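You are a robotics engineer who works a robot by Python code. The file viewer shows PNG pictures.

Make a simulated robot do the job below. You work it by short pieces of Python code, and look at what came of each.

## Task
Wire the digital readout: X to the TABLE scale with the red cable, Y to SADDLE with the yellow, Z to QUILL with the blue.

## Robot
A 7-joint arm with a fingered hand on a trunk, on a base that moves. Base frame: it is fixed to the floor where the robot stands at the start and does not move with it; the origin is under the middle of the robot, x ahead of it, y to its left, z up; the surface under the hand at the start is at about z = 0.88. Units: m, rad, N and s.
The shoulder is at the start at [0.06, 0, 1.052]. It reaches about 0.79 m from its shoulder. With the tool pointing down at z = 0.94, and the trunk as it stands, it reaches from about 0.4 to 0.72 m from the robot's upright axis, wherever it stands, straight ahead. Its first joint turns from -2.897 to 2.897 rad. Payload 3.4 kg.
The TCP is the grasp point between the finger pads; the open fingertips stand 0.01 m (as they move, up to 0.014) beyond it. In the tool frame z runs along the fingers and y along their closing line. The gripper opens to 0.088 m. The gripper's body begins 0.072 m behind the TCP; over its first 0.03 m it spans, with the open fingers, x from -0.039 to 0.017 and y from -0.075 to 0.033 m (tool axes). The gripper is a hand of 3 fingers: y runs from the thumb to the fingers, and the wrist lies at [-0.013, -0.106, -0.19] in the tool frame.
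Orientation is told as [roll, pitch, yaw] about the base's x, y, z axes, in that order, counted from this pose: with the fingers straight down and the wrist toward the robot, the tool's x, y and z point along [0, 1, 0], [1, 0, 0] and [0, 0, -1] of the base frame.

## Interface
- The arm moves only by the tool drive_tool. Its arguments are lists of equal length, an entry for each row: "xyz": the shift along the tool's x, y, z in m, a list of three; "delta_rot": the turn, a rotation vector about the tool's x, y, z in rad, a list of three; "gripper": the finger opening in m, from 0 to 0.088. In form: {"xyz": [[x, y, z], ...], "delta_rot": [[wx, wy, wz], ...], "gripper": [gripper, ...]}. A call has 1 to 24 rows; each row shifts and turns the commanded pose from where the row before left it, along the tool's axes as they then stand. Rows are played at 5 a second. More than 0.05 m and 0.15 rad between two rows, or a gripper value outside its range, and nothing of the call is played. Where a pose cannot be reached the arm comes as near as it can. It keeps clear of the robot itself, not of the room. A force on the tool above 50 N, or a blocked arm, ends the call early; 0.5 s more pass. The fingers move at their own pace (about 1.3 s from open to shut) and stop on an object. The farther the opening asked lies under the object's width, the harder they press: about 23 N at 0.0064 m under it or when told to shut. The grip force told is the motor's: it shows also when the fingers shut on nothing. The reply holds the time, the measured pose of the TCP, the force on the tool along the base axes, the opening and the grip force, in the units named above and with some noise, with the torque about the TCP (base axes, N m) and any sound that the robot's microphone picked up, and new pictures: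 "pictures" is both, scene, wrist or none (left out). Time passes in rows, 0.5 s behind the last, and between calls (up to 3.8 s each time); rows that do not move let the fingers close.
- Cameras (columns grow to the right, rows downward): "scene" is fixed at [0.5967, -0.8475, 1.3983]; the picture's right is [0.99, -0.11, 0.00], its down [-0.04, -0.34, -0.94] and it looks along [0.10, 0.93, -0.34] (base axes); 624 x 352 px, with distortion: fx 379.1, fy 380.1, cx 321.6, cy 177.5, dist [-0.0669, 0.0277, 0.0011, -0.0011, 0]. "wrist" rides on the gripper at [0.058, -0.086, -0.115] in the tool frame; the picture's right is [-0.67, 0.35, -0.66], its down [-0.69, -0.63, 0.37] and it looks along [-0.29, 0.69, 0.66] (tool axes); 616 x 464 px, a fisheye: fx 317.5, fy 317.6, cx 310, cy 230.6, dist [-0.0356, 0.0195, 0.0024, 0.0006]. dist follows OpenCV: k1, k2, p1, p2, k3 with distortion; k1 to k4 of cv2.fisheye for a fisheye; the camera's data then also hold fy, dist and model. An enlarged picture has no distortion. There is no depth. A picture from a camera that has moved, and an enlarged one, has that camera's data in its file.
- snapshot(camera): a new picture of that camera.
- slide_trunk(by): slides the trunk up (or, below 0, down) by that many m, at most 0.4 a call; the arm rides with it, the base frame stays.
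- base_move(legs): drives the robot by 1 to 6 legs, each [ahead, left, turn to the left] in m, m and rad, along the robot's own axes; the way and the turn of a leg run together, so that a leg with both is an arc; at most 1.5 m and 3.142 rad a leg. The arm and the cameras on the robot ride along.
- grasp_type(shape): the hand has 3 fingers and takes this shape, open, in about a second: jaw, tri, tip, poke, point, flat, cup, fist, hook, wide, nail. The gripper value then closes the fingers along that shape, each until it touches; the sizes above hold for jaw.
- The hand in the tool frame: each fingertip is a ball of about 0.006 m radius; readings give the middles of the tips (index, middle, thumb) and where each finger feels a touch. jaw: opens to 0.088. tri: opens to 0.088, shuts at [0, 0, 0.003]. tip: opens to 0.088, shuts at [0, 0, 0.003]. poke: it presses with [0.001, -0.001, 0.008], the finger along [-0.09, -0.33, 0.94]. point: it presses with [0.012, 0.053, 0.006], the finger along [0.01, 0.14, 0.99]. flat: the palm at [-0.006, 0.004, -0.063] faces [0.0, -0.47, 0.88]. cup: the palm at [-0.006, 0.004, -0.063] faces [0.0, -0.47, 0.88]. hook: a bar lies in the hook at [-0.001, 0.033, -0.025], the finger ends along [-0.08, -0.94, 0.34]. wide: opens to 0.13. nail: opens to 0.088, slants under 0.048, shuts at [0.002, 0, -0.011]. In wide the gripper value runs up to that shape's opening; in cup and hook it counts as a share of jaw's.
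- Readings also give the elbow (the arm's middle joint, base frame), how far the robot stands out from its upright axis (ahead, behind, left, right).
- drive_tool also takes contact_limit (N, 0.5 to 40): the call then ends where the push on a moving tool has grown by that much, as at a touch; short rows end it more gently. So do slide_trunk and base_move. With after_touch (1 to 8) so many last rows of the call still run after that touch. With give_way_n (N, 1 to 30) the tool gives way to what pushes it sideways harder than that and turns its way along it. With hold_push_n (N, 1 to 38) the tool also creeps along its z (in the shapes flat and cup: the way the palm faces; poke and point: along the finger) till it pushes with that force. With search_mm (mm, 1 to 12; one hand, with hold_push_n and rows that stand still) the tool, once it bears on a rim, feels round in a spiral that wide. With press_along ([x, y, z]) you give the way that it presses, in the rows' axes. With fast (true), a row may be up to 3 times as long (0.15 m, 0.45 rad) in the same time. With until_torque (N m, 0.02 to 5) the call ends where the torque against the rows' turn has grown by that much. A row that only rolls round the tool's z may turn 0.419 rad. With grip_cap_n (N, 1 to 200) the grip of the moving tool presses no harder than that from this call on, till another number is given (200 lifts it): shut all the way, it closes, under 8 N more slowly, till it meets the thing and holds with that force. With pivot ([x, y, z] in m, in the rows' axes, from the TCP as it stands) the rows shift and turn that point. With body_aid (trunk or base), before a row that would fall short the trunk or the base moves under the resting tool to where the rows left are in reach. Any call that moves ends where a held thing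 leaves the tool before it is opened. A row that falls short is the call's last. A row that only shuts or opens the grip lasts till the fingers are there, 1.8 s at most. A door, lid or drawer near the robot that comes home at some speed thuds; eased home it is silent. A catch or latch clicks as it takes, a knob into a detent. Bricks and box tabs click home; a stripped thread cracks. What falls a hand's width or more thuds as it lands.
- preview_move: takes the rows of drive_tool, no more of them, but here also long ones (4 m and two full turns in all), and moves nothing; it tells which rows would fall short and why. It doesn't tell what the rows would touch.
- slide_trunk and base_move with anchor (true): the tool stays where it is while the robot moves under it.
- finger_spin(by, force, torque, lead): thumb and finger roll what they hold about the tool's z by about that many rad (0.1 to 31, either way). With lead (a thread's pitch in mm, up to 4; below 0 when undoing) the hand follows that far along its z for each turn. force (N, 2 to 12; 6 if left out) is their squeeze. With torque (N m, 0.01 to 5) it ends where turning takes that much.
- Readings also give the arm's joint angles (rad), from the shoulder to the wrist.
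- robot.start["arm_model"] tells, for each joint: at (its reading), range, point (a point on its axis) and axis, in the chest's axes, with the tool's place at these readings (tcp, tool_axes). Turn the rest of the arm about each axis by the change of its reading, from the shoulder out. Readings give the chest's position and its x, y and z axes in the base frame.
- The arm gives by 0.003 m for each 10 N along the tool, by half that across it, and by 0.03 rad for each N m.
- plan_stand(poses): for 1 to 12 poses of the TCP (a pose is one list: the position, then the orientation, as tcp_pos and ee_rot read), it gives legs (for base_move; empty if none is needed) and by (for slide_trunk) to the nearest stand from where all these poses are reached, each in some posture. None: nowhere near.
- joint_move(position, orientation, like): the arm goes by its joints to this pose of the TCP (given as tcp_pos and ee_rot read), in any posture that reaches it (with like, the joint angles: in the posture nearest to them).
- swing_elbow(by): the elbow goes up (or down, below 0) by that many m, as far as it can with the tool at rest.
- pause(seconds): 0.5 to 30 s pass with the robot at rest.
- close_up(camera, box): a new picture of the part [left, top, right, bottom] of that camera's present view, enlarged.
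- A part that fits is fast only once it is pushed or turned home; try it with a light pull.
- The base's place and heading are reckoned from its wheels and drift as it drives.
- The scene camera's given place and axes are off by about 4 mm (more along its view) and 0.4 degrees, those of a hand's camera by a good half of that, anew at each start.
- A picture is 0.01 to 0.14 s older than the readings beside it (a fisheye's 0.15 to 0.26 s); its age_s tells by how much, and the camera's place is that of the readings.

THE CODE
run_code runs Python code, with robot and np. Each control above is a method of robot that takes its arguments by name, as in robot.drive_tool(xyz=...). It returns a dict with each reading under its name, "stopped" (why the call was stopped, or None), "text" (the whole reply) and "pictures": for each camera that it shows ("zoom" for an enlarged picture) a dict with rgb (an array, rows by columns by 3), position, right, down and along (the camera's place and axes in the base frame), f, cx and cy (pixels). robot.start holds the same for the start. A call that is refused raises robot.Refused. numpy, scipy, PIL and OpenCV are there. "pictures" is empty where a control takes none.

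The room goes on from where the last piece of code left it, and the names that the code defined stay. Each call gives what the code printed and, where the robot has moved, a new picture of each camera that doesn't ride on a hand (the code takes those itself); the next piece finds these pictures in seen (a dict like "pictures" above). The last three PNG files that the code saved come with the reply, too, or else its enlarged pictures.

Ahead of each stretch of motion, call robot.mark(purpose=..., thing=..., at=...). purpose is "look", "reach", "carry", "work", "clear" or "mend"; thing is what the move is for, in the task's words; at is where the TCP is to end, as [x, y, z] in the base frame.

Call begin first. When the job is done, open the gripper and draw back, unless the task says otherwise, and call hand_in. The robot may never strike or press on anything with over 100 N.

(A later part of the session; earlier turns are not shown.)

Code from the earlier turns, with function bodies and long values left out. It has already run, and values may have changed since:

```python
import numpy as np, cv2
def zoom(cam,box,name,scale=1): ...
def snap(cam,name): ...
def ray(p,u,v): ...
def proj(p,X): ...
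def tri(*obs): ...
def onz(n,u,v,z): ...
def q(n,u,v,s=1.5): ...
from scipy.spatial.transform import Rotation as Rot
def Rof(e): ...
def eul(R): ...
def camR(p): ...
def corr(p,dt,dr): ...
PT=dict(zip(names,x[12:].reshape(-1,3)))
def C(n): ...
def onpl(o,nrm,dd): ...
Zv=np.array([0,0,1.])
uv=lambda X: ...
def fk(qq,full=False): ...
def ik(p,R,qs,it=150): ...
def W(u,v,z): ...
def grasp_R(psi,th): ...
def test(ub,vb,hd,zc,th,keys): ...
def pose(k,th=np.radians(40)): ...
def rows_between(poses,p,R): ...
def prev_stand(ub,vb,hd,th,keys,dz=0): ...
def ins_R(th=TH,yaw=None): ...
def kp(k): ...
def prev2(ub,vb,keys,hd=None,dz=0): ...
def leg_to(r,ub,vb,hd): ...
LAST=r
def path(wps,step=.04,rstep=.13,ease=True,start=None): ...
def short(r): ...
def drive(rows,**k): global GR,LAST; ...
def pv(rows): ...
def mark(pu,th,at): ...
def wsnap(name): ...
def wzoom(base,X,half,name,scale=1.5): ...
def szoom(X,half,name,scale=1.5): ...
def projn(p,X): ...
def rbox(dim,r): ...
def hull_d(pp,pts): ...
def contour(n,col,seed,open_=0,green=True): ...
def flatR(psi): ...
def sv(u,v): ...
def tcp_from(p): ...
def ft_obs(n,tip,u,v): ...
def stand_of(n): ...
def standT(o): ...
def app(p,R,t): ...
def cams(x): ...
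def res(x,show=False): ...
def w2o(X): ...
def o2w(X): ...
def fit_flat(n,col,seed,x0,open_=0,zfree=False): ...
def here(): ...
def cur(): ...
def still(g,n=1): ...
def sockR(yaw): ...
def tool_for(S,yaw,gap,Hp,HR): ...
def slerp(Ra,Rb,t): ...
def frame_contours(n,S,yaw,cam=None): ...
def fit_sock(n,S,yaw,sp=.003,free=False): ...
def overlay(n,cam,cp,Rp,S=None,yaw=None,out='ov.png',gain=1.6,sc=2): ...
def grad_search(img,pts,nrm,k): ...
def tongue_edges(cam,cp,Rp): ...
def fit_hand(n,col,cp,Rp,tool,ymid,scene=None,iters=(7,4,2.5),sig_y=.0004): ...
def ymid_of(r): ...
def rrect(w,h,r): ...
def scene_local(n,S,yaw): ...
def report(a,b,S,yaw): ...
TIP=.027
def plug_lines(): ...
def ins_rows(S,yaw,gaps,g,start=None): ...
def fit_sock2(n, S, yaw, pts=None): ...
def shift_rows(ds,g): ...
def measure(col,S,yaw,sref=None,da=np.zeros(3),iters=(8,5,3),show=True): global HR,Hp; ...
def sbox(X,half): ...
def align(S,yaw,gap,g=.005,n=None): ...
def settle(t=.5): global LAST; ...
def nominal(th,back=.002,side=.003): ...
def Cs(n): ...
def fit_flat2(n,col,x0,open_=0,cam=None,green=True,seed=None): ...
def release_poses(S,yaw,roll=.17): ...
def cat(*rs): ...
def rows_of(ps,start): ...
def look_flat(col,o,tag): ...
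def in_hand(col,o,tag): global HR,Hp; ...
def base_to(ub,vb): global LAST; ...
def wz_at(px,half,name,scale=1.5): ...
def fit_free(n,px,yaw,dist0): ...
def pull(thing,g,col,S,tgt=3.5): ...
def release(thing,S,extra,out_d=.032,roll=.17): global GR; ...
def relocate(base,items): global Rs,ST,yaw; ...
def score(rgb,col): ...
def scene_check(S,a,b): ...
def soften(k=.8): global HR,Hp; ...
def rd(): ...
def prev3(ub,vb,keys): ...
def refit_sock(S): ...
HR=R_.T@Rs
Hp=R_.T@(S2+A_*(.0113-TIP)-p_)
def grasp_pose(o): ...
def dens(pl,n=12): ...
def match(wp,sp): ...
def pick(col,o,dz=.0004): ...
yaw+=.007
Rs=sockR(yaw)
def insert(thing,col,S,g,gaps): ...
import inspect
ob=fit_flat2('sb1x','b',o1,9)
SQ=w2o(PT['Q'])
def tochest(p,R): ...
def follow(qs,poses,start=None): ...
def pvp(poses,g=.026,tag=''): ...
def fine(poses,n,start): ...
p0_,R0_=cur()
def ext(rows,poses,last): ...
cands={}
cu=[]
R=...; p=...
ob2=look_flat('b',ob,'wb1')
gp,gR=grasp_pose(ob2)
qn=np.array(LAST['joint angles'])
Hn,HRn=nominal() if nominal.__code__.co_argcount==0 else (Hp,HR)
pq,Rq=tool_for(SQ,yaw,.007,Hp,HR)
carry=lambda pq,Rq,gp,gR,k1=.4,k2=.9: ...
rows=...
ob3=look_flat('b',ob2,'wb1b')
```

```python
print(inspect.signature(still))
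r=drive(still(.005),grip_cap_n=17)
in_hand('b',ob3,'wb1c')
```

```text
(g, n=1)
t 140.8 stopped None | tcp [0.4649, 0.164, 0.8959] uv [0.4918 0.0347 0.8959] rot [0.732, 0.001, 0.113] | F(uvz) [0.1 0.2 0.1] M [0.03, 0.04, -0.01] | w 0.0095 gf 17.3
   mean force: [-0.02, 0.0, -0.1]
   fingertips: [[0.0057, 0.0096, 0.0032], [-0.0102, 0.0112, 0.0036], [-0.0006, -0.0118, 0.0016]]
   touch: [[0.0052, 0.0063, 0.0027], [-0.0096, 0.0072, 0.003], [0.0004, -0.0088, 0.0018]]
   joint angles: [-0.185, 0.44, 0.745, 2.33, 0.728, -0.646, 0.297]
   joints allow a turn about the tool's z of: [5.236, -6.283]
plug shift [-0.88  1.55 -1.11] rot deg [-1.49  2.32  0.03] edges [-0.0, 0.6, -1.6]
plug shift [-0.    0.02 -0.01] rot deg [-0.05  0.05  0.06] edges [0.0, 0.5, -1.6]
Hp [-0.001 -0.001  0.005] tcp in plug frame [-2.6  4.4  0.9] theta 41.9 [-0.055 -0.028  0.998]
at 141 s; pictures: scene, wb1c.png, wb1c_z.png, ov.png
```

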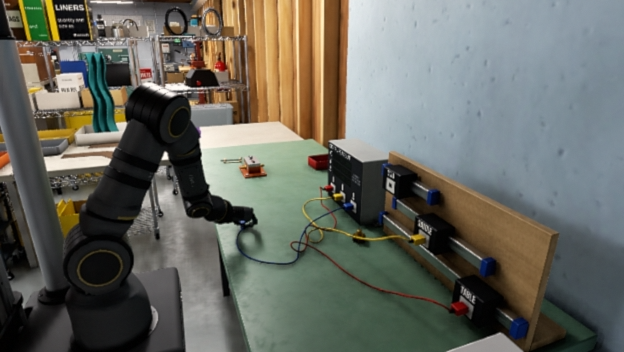

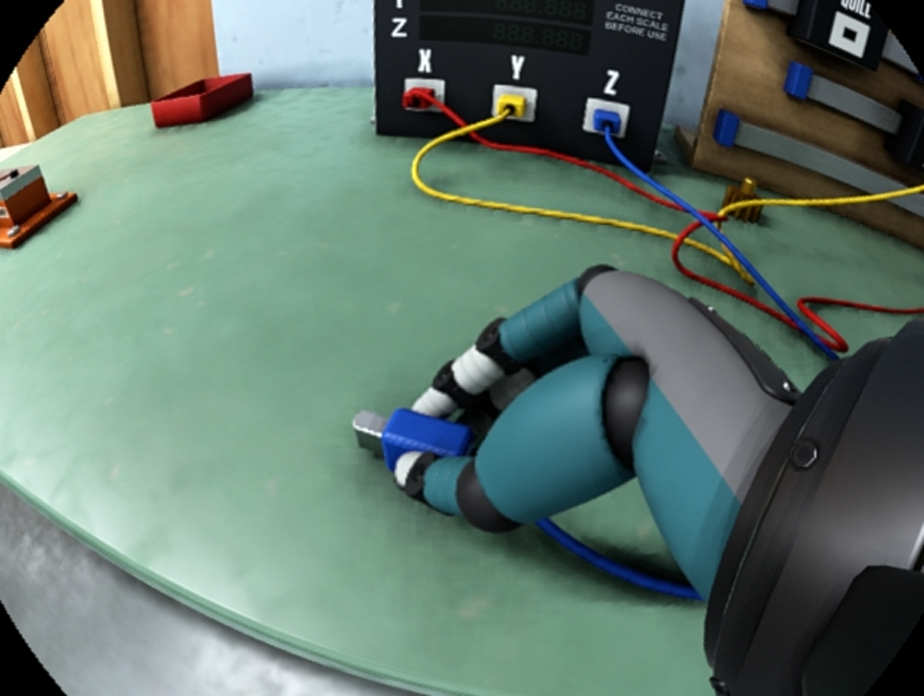

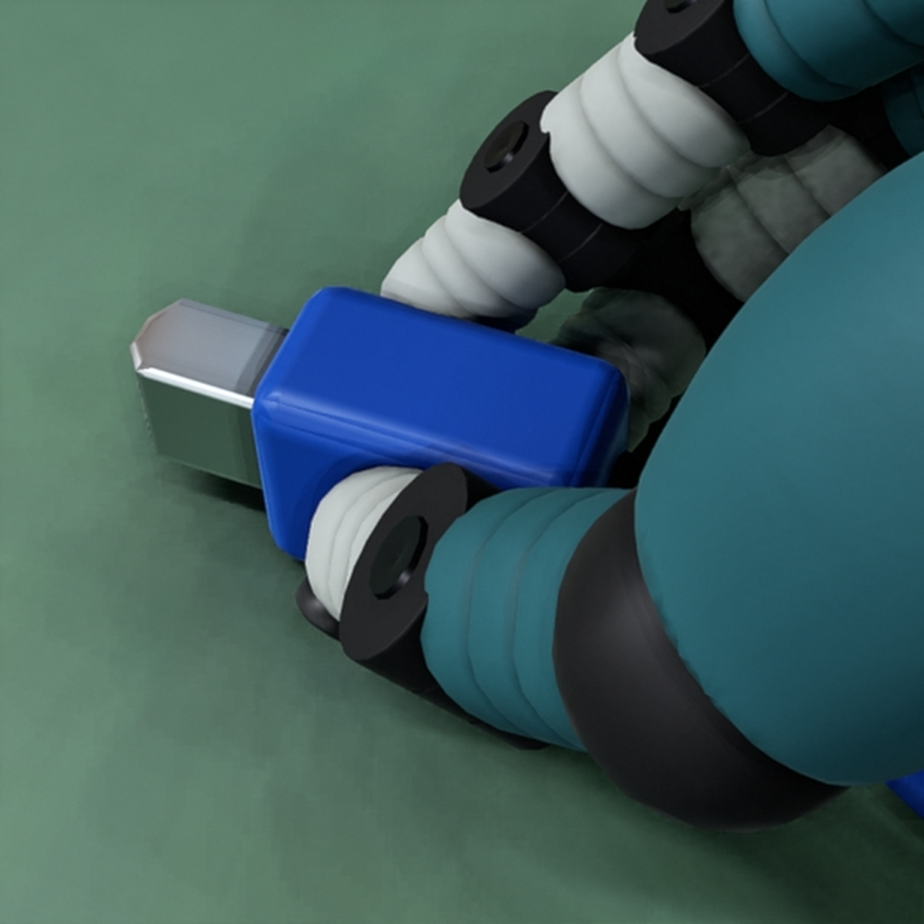

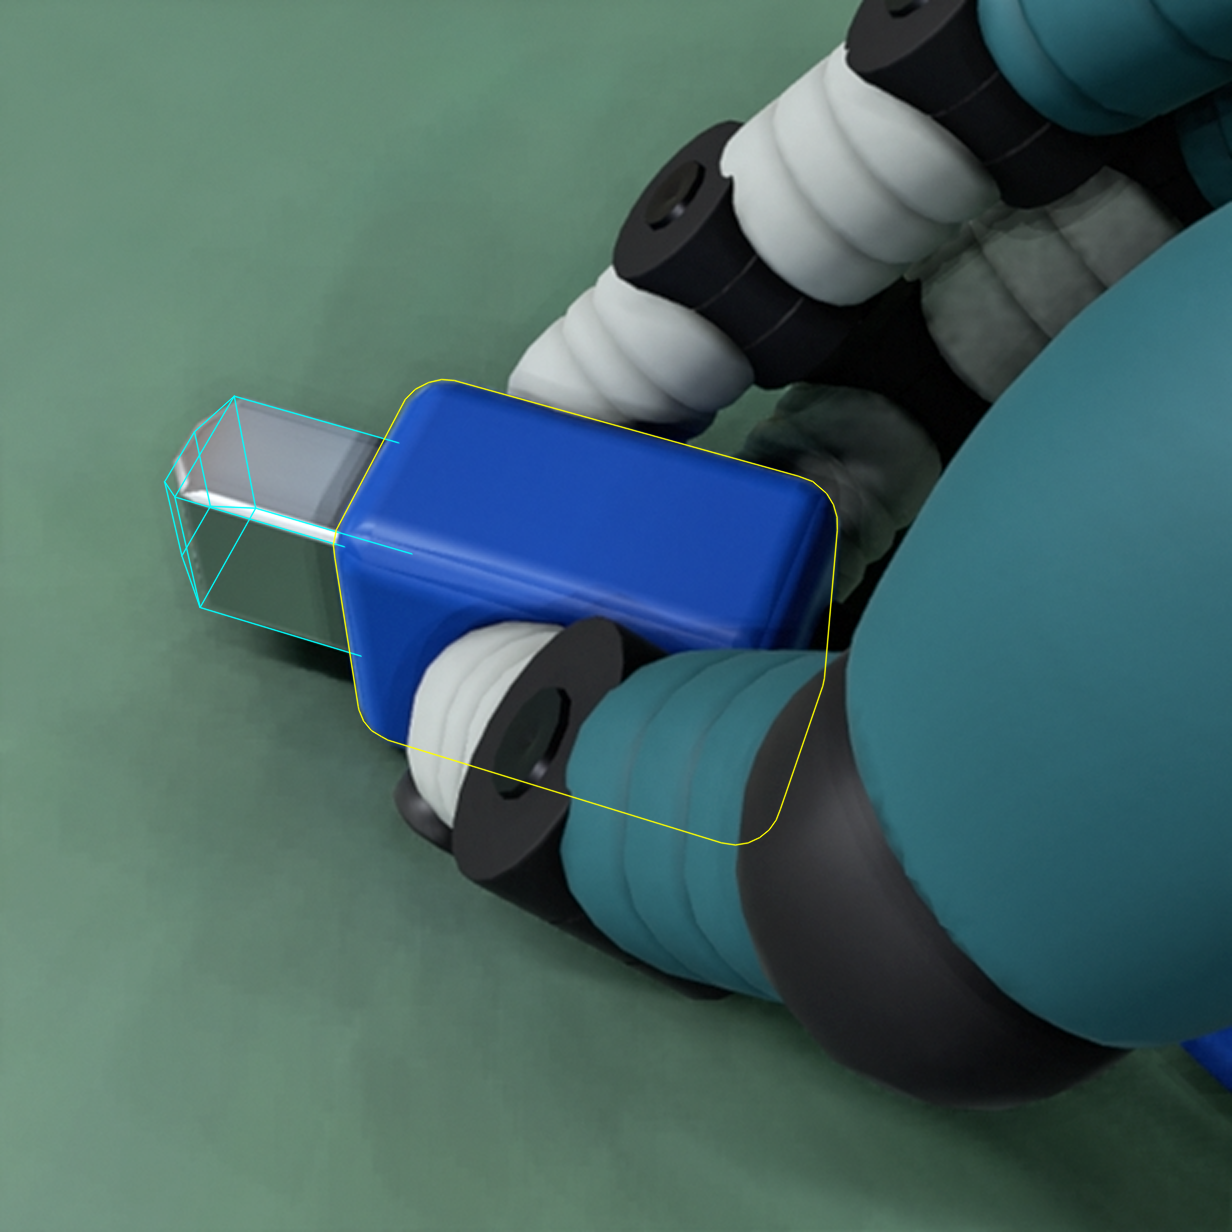

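```python
print({k:uv(w2o(v)) for k,v in PT.items() if np.size(v)==3})
GR=.005
p0_,R0_=cur();pq,Rq=tool_for(SQ,yaw,.008,Hp,HR)
rows=path([(p0_+Zv*.045,R0_,.005),(W(.575,-.08,1.02),slerp(R0_,Rq,.4),.005),(pq-Rs[:,0]*.05-Rs[:,1]*.012-Zv*.003,slerp(R0_,Rq,.95),.005),(pq,Rq,.005)],step=.038,rstep=.13)
rows=cat(rows,still(.005,2));pv(rows)
# clearance of the hand's hull points to the scales' face plane
hull=np.array([[x,y,z] for x in(-.039,.017) for y in(-.075,.033) for z in(-.072,-.102)]+[[.058,-.086,-.115],[0,.045,-.04],list(Hp+HR[:,0]*TIP)])
p,R=cur();mx=[]
for x,w in zip(rows['xyz'],rows['delta_rot']):
    p=p+R@np.array(x);R=R@Rot.from_rotvec(w).as_matrix();mx.append([uv(p+R@h) for h in hull])
mx=np.array(mx);print('max u',mx[:,:,0].max(0).round(3));print('min z',mx[:,:,2].min(1).round(3));print(mx[-1].round(3))
```

```text
{'X': array([0.8203, 0.1281, 0.9243]), 'Y': array([0.8191, 0.0476, 0.9243]), 'Z': array([ 0.8168, -0.0322,  0.9243]), 'dTL': array([0.8239, 0.1759, 1.078 ]), 'dTR': array([ 0.8181, -0.0815,  1.078 ]), 'dBL': array([0.8239, 0.1762, 0.8801]), 'dBR': array([ 0.8182, -0.0817,  0.8802]), 'r1': array([0.5948, 0.337 , 0.9018]), 'r2': array([0.6351, 0.336 , 0.9018]), 'y1': array([0.6999, 0.2532, 0.9016]), 'y2': array([0.7387, 0.2463, 0.9017]), 'b1': array([0.4924, 0.0378, 0.902 ]), 'b2': array([0.5319, 0.0323, 0.9016]), 'Q': array([ 0.8128, -0.2337,  1.0646]), 'Qf0': array([ 0.813 , -0.2157,  1.0797]), 'Qf1': array([ 0.8127, -0.2514,  1.0795]), 'Qf2': array([ 0.8126, -0.2517,  1.0494]), 'Qf3': array([ 0.813 , -0.2159,  1.0494]), 'S': array([ 0.8095, -0.3823,  0.9946]), 'T': array([ 0.8062, -0.5321,  0.9243])}
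22 rows: every row is in reach
max u [0.702 0.682 0.696 0.676 0.743 0.722 0.737 0.717 0.744 0.746 0.805]
min z [0.907 0.937 0.968 0.984 0.995 1.001 1.001 1.001 1.002 1.003 1.004 1.006
 1.008 1.011 1.012 1.013 1.015 1.017 1.019 1.019 1.019 1.019]
[[ 0.702 -0.266  1.142]
 [ 0.682 -0.288  1.142]
 [ 0.696 -0.263  1.034]
 [ 0.676 -0.285  1.035]
 [ 0.743 -0.304  1.139]
 [ 0.722 -0.326  1.139]
 [ 0.737 -0.301  1.031]
 [ 0.717 -0.323  1.031]
 [ 0.744 -0.364  1.148]
 [ 0.746 -0.266  1.019]
 [ 0.805 -0.234  1.065]]
at 141 s; pictures: scene
```

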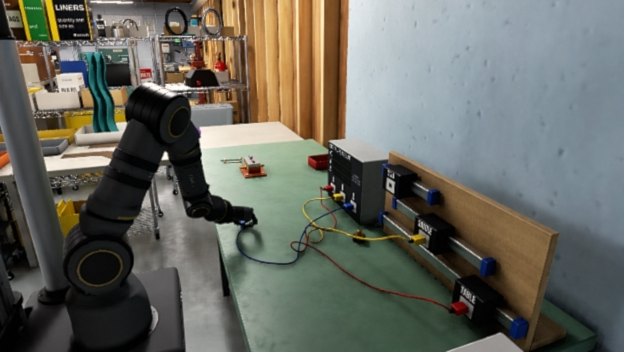

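```python
mark('carry','blue plug to the QUILL socket',pq)
r=drive(rows)
S1,a,b=measure('b',SQ,yaw)
```

```text
t 146.5 stopped None | tcp [0.8119, -0.0279, 1.0621] uv [ 0.7754 -0.2424  1.0621] rot [-1.296, 1.507, 2.935] | F(uvz) [ 0.3 -0.7 -0.6] M [0.01, -0.03, 0.03] | w 0.0095 gf 17.0
   mean force: [0.4, -0.33, -0.11]
   fingertips: [[0.0043, 0.0102, 0.0029], [-0.0094, 0.0099, 0.0025], [0.0012, -0.0118, 0.0024]]
   touch: [[0.0037, 0.0065, 0.0027], [-0.009, 0.0062, 0.0029], [0.0023, -0.0084, 0.0013]]
   joint angles: [-2.297, -0.84, -2.018, 1.424, -0.003, 0.67, 2.208]
   joints allow a turn about the tool's z of: [1.571, -6.283]
w39_z sock d(uvz mm) [ 0.2  1.2 -0.2] rot [ 0.0011  0.0006 -0.0056]
plug shift [ 0.42 -0.03 -0.17] rot deg [ 4.88 -3.56  0.37] edges [0.1, -0.2, -0.7]
plug shift [-0.01  0.   -0.01] rot deg [ 0.14 -0.13 -0.15] edges [0.0, -0.1, -1.0]
tip rel. hole (along, right, down) mm [-7.74  6.87  3.52] rot deg [ 5.07 -3.71  0.36]
Hp [-0.0007 -0.0012  0.0053] tcp uv [ 0.7751 -0.2432  1.0615]
at 147 s; pictures: scene, w39.png, ov.png
```

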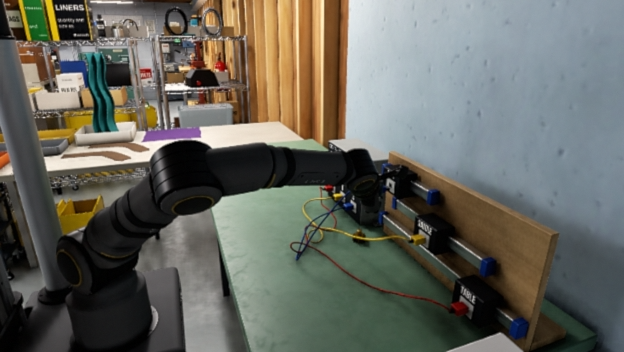

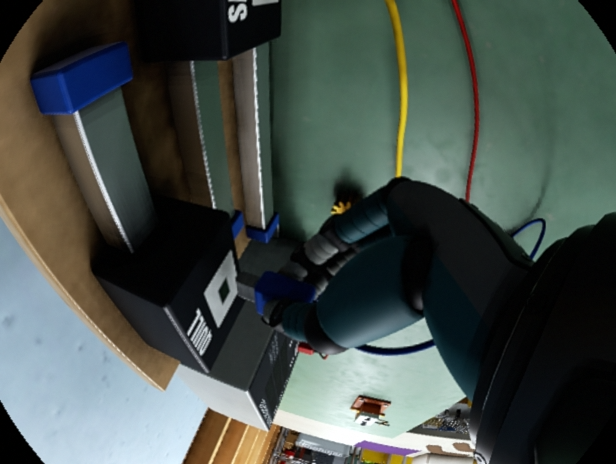

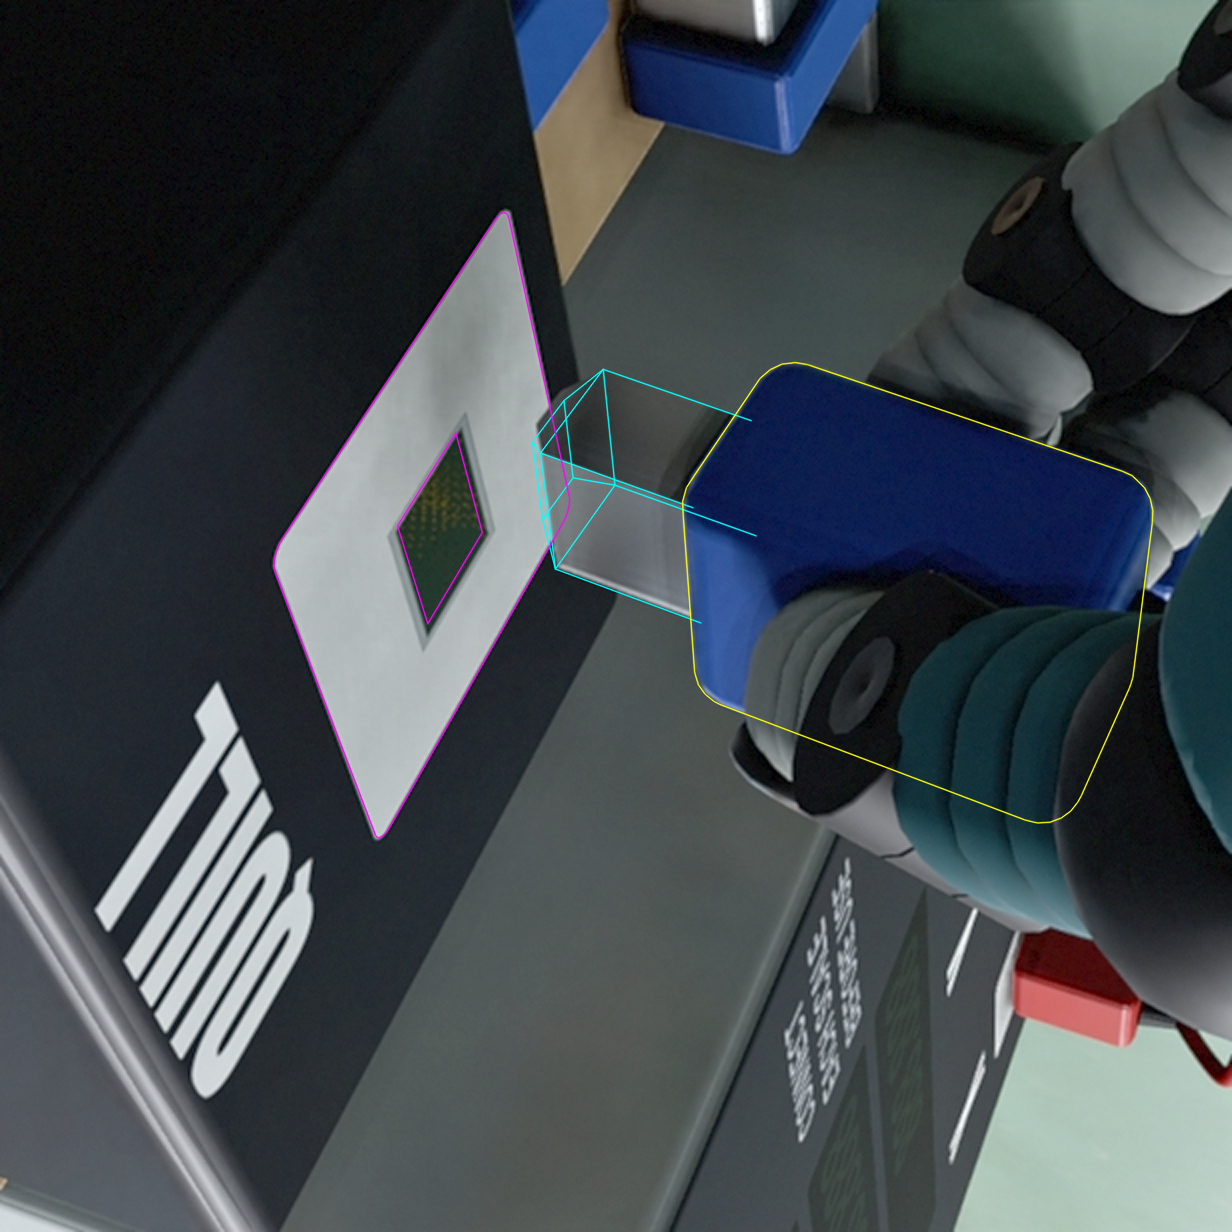

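```python
print('target was',uv(pq))
soften(.85)
rows=cat(align(S1,yaw,.002,.005,3),still(.005,2));pv(rows)
mark('carry','blue plug to the QUILL socket',tool_for(S1,yaw,.002,Hp,HR)[0])
r=drive(rows)
S2,a,b=measure('b',S1,yaw)
zoom('scene',[270,165,430,275],'scab3',1.5)
```

```text
target was [ 0.7751 -0.2375  1.0637]
5 rows: every row is in reach
t 147.9 stopped None | tcp [0.8152, -0.0196, 1.0658] uv [ 0.7807 -0.2353  1.0658] rot [0.703, 1.527, -1.347] | F(uvz) [ 0.3 -0.1 -0.1] M [-0.01, -0.02, -0.01] | w 0.0092 gf 15.8
   mean force: [-0.23, 0.09, -0.52]
   fingertips: [[0.0043, 0.0102, 0.0029], [-0.0094, 0.0099, 0.0025], [-0.0002, -0.0121, 0.002]]
   touch: [[0.004, 0.0071, 0.0036], [-0.0074, 0.0066, 0.0024], [0.0005, -0.0082, 0.0021]]
   joint angles: [-2.332, -0.801, -2.044, 1.436, -0.042, 0.618, 2.21]
   joints allow a turn about the tool's z of: [1.571, -6.283]
w40_z sock d(uvz mm) [-1.4 -0.7  1.7] rot [-0.0002  0.001   0.0022]
plug shift [-0.1   0.3  -0.39] rot deg [-1.31  2.29  1.11] edges [0.1, 0.3, -1.2]
plug shift [ 0.01 -0.01  0.01] rot deg [-0.04  0.09  0.12] edges [0.1, 0.3, -1.3]
tip rel. hole (along, right, down) mm [-2.52  0.5  -2.52] rot deg [-1.27  2.32  1.49]
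Hp [-0.0006 -0.0013  0.005 ] tcp uv [ 0.7792 -0.2367  1.0664]
at 148 s; pictures: scene, w40.png, ov.png, scab3.png
```

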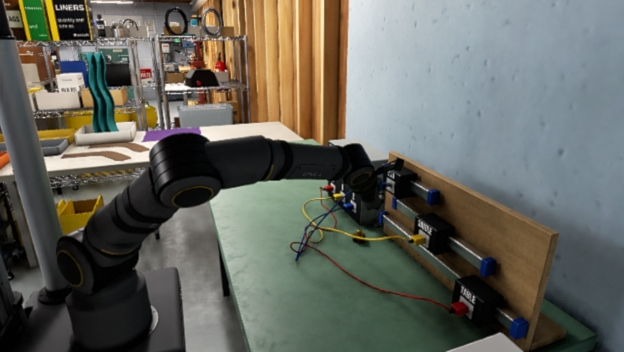

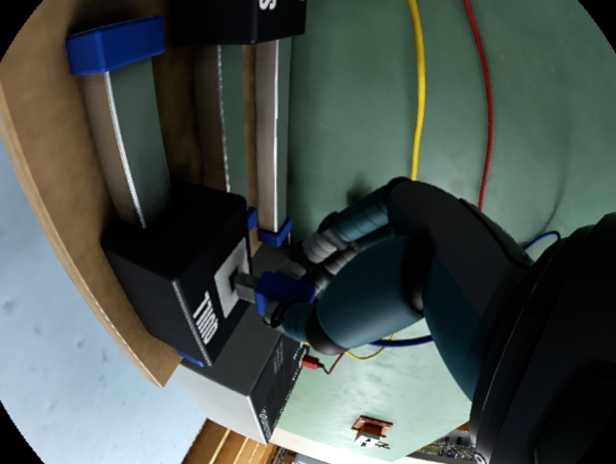

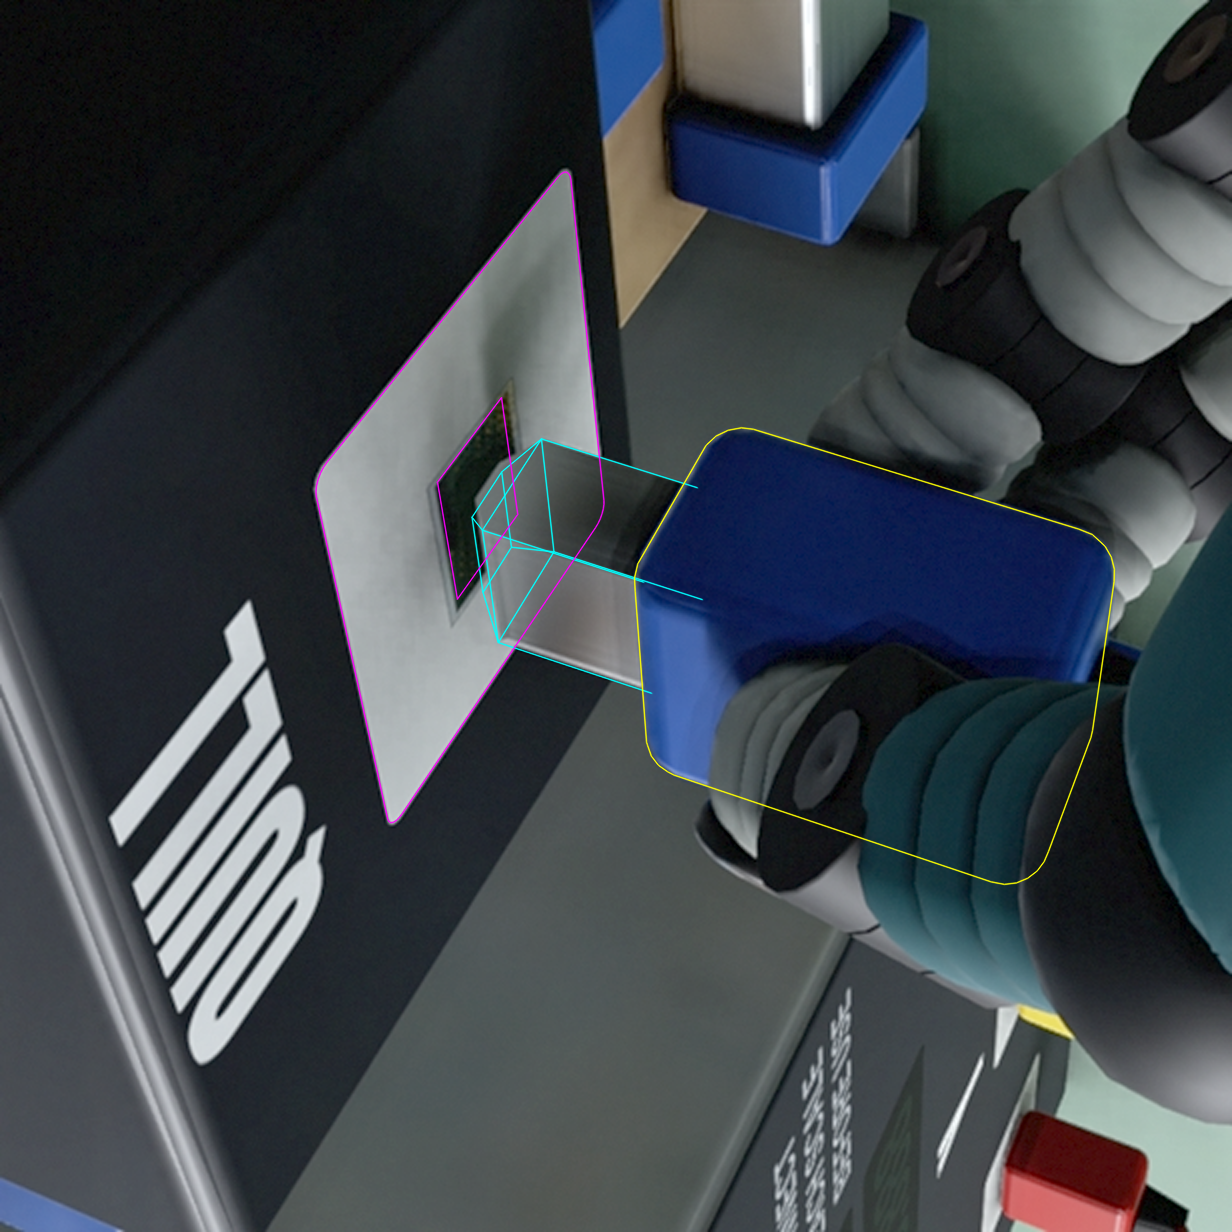

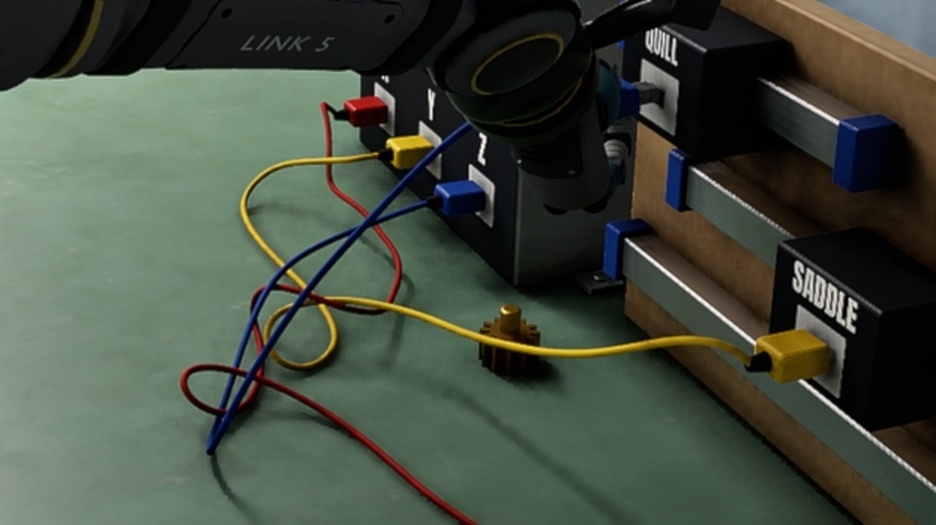

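```python
S3,a,b=measure('b',S2,yaw)
szoom(PT['Q'],11,'sQ')
```

```text
w41_z sock d(uvz mm) [ 0.1  0.  -0. ] rot [0.0001 0.0003 0.0019]
plug shift [ 0.12 -0.19  0.15] rot deg [0.03 0.06 0.05] edges [0.1, 0.3, -1.4]
plug shift [ 0. -0.  0.] rot deg [-0.    0.01  0.01] edges [0.1, 0.3, -1.4]
tip rel. hole (along, right, down) mm [-2.44  0.36 -2.43] rot deg [-1.24  2.39  1.55]
Hp [-0.0006 -0.0011  0.0053] tcp uv [ 0.7792 -0.2367  1.0664]
at 148 s; pictures: w41.png, ov.png, sQ.png
```

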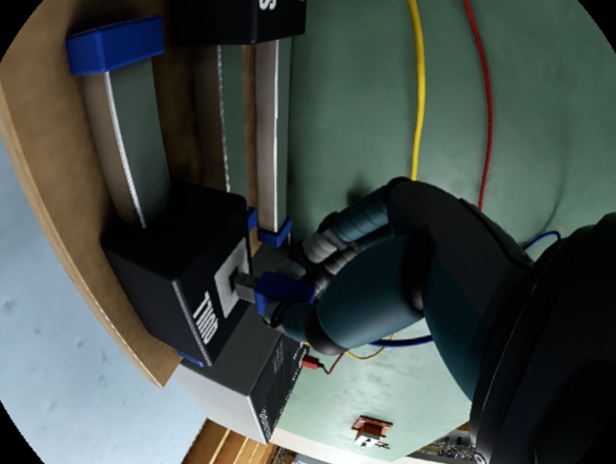

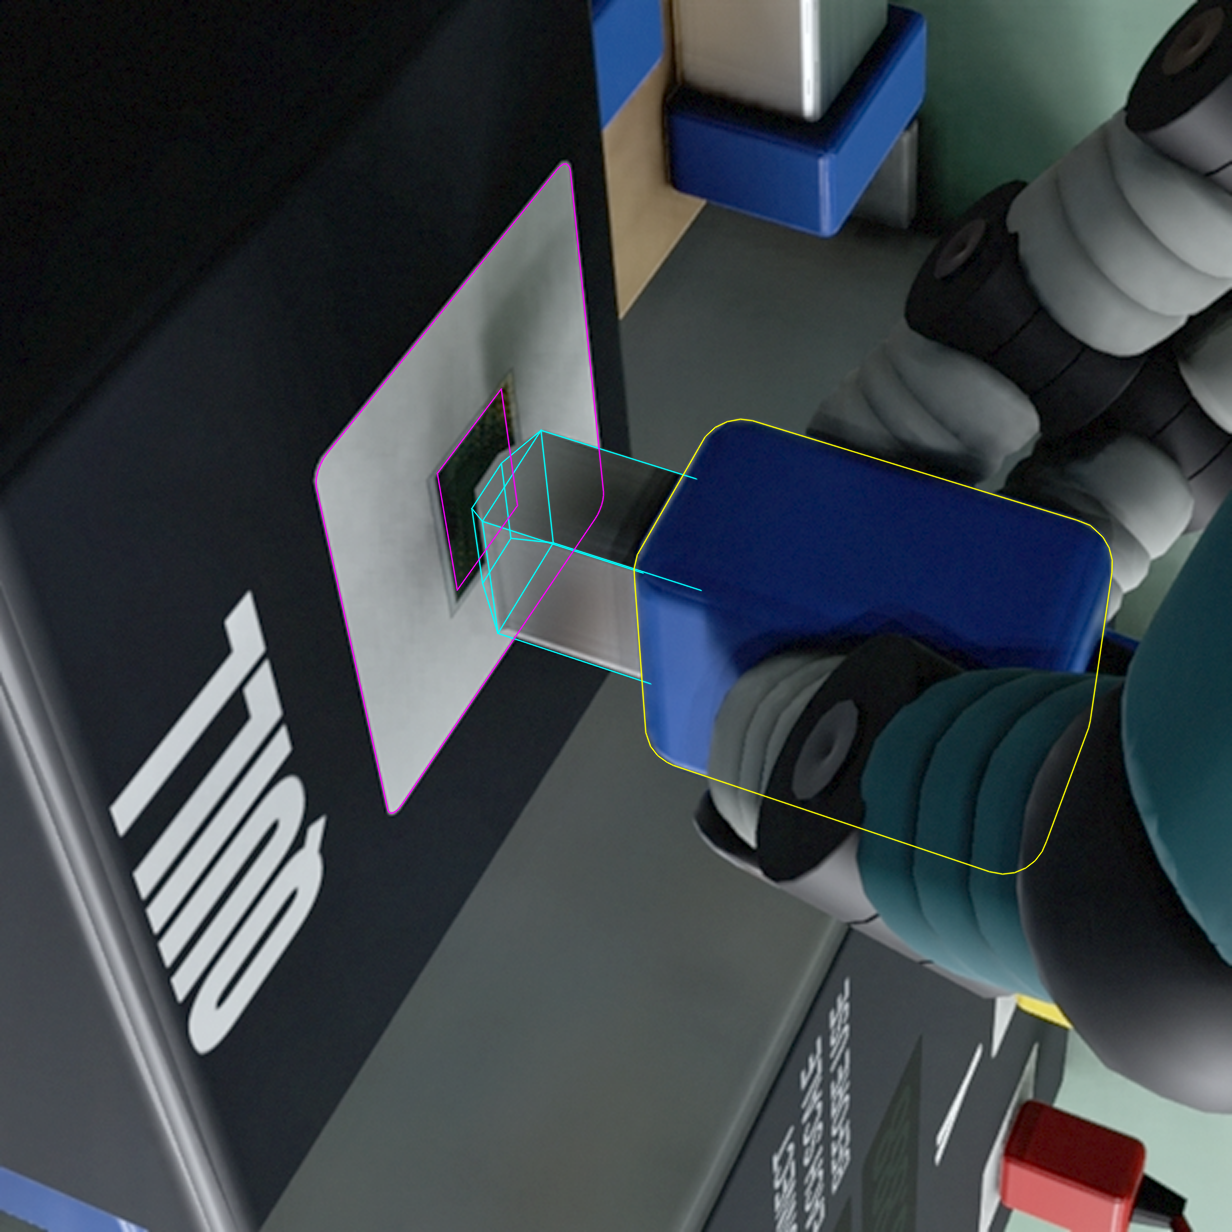

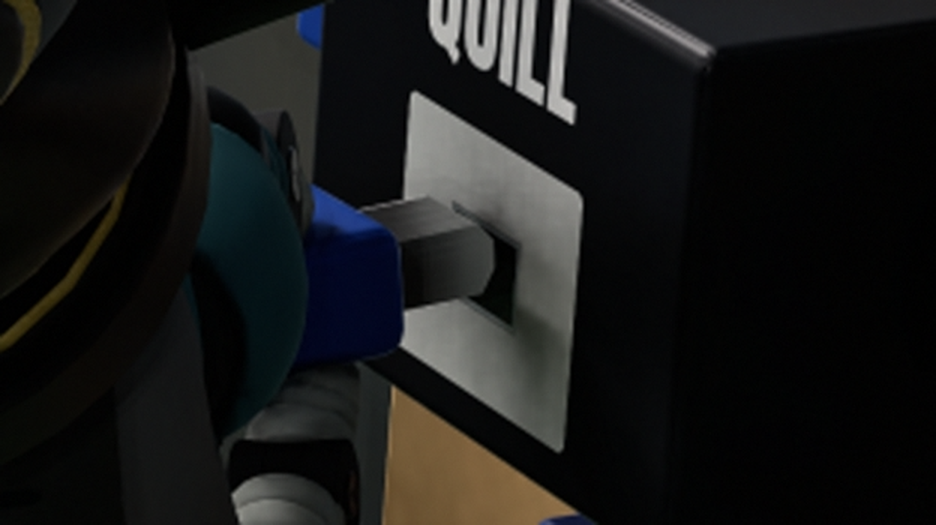

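```python
r,ok=insert('blue plug into the QUILL socket','b',S3,.005,[.0023,.002,.0014,.0006,-.001,-.003,-.005,-.007,-.009,-.011])
print(ok,[l for l in r['text'].split('\n') if 'sound' in l or 'heard' in l or 'snap' in l])
settle()
S2,a,b=measure('b',S3,yaw)
szoom(PT['Q'],11,'sQ2')
```

```text
t 150.9 stopped stopped in row 10: the force on the tool changed by as much as was asked; the commanded pose now lies on the row's line, as far along as the tool got | tcp [0.8253, -0.017, 1.0639] uv [ 0.7912 -0.2355  1.0639] rot [-0.247, 1.529, -2.271] | F(uvz) [-1.8 -0.6 -2.3] M [-0.04, 0.03, -0.01] | w 0.0107 gf 16.8
   fingertips: [[0.0063, 0.0088, 0.0018], [-0.0089, 0.0112, 0.0026], [-0.0002, -0.0121, 0.002]]
   touch: [[0.0057, 0.0058, 0.0033], [-0.0094, 0.0066, 0.0028], [-0.0005, -0.0085, 0.0026]]
   joint angles: [-2.388, -0.86, -2.065, 1.323, -0.051, 0.709, 2.204]
   joints allow a turn about the tool's z of: [1.222, -4.363]
   stopped in row 10: the force on the tool changed by as much as was asked; the commanded pose now lies on the row's line, as far along as the tool got
depth by travel 0.007986246335222158
travel 0.012763794989990552
t 152.8 stopped None | tcp [0.8323, -0.0138, 1.0633] uv [ 0.7988 -0.2343  1.0633] rot [-0.257, 1.527, -2.277] | F(uvz) [-15.3  -2.7  -3.7] M [-0.02, 0.03, 0.02] | w 0.0109 gf 17.5
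   fingertips: [[0.0056, 0.0098, 0.0025], [-0.0106, 0.0116, 0.0029], [-0.0002, -0.0121, 0.002]]
   touch: [[0.0056, 0.0066, 0.0031], [-0.0103, 0.0067, 0.003], [0.0001, -0.0079, 0.0022]]
   joint angles: [-2.436, -0.892, -2.087, 1.248, -0.066, 0.742, 2.21]
   joints allow a turn about the tool's z of: [0.873, -4.014]
   heard: snap
True ['heard: snap']
t 153.3 stopped None | tcp [0.8323, -0.0138, 1.0633] uv [ 0.7988 -0.2343  1.0633] rot [-0.261, 1.528, -2.279] | F(uvz) [-15.9  -2.1  -4.1] M [-0.01, 0.05, -0.01] | w 0.0109 gf 16.7
   mean force: [-14.24, -6.53, -3.45]
   fingertips: [[0.0056, 0.0098, 0.0025], [-0.0106, 0.0116, 0.0029], [-0.0002, -0.0121, 0.002]]
   touch: [[0.0044, 0.0065, 0.0034], [-0.0105, 0.0072, 0.003], [-0.0007, -0.0078, 0.0021]]
   joint angles: [-2.436, -0.892, -2.087, 1.248, -0.066, 0.742, 2.21]
w42_z sock d(uvz mm) [ 0.4 -1.1 -0. ] rot [ 0.001   0.0011 -0.0026]
plug shift [-2.09  0.14  0.49] rot deg [-4.65  2.93  1.66] edges [0.9, -1.4, -0.6]
plug shift [0.04 0.03 0.02] rot deg [-0.21  0.22  0.43] edges [0.6, -0.4, -0.4]
tip rel. hole (along, right, down) mm [13.82 -1.8  -0.45] rot deg [-4.63  3.17  1.51]
Hp [-0.002  -0.0008  0.0037] tcp uv [ 0.7981 -0.2358  1.0643]
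at 153 s; pictures: scene, w42.png, ov.png, sQ2.png
```

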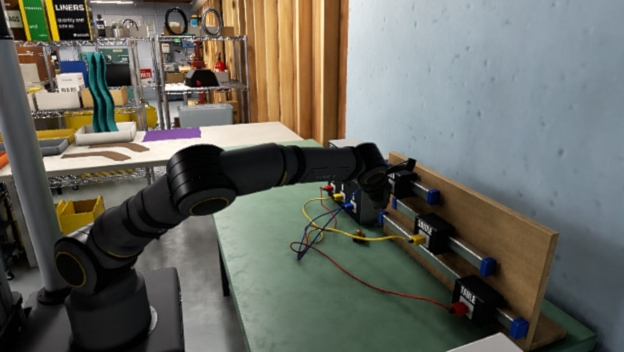

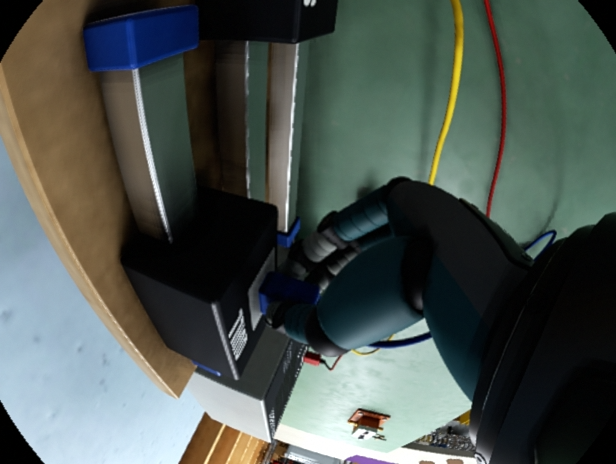

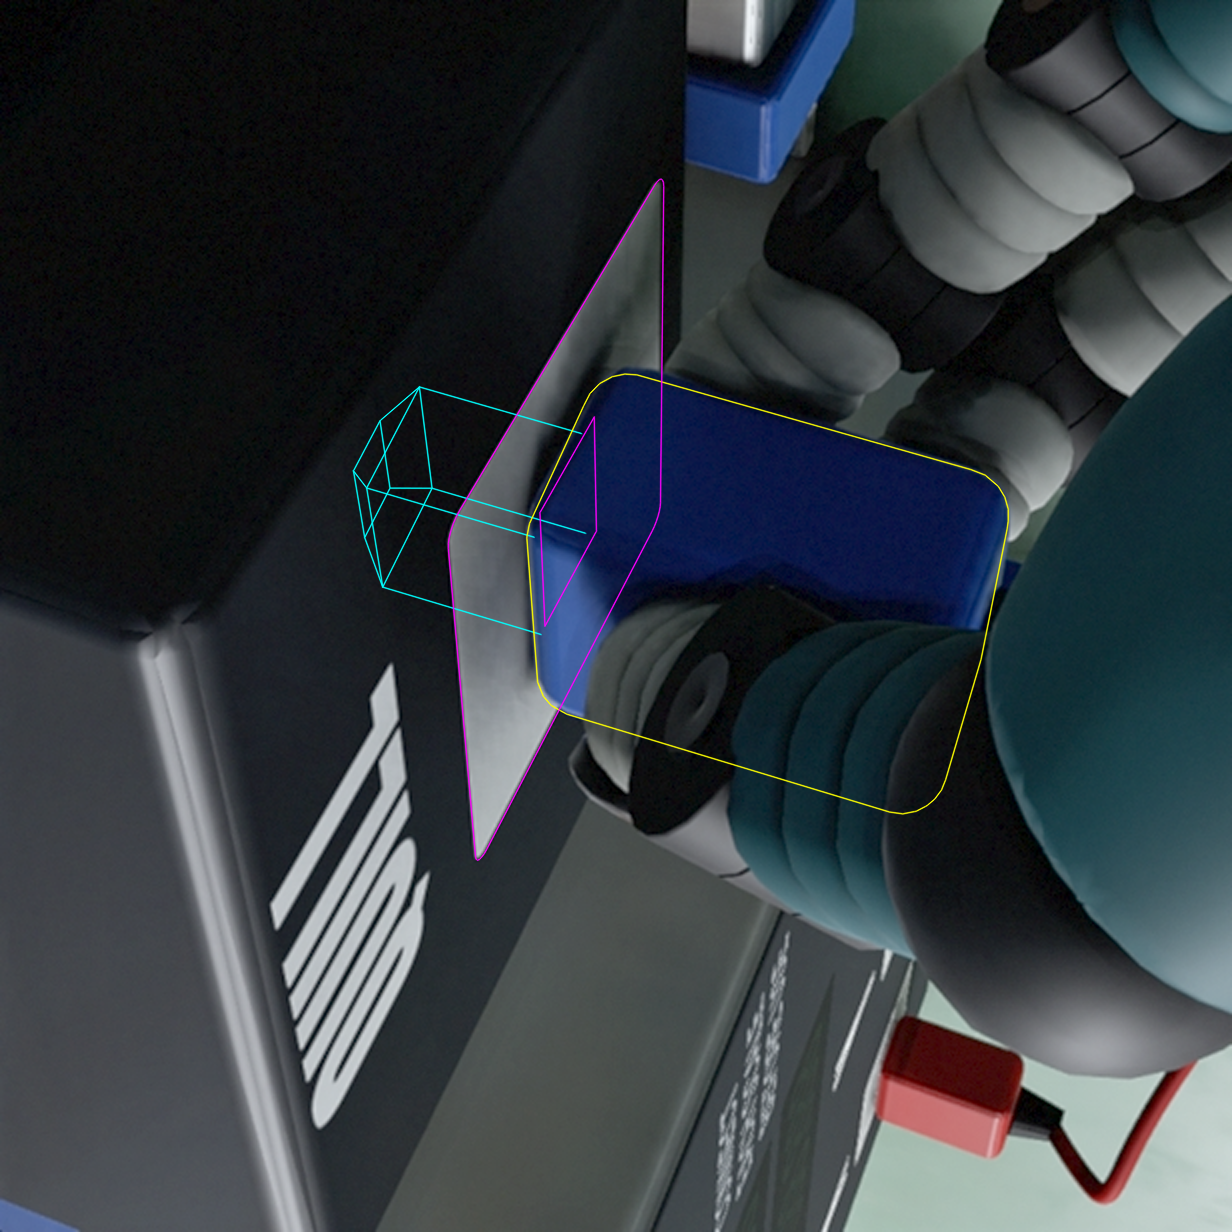

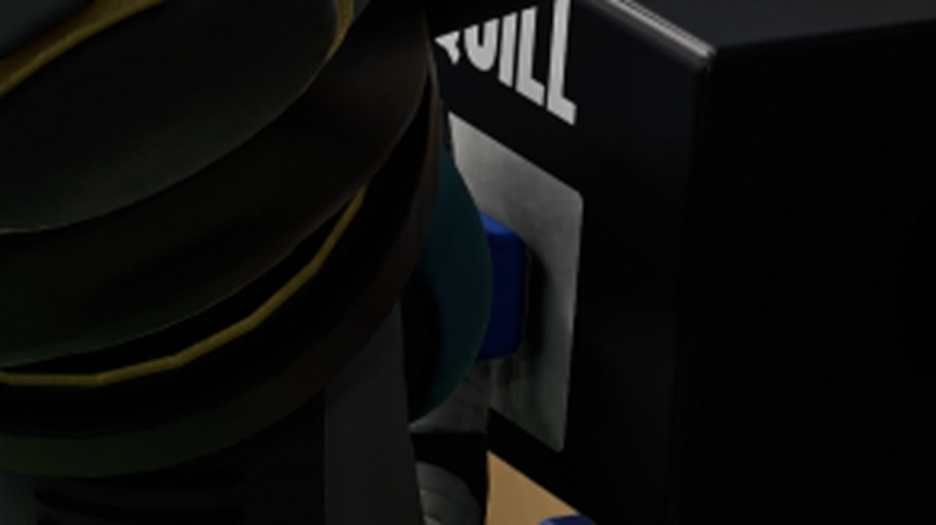

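```python
S2,a,b=pull('blue plug in the QUILL socket',.005,'b',S2,4)
```

```text
back 0.011710405897715588
t 154.6 stopped None | tcp [0.8291, -0.014, 1.0636] uv [ 0.7956 -0.2336  1.0636] rot [-0.19, 1.533, -2.215] | F(uvz) [ 5.1 -1.   1.4] M [-0.02, -0.05, -0.03] | w 0.0105 gf 16.9
   mean force: [5.43, 0.5, 0.23]
   fingertips: [[0.0059, 0.0095, 0.0029], [-0.0098, 0.0112, 0.003], [0.0022, -0.0116, 0.0019]]
   touch: [[0.0066, 0.0065, 0.0034], [-0.0093, 0.0064, 0.0041], [0.002, -0.0088, 0.0016]]
   joint angles: [-2.402, -0.867, -2.07, 1.306, -0.056, 0.707, 2.208]
   joints allow a turn about the tool's z of: [1.222, -4.363]
pull N 5.381603050656034
w43_z sock d(uvz mm) [ 0.2  0.8 -0.6] rot [ 0.001   0.     -0.0021]
plug shift [0.16 0.16 0.05] rot deg [ 2.54 -1.97  0.33] edges [1.0, 0.0, 0.7]
plug shift [ 0.   -0.08  0.02] rot deg [ 0.56 -0.33 -0.25] edges [0.9, -0.5, -0.3]
tip rel. hole (along, right, down) mm [13.9  -1.86  0.81] rot deg [-1.44  1.17  2.03]
Hp [ 0.0005 -0.0008  0.0057] tcp uv [ 0.7952 -0.2345  1.0635]
at 155 s; pictures: scene, w43.png, ov.png
```

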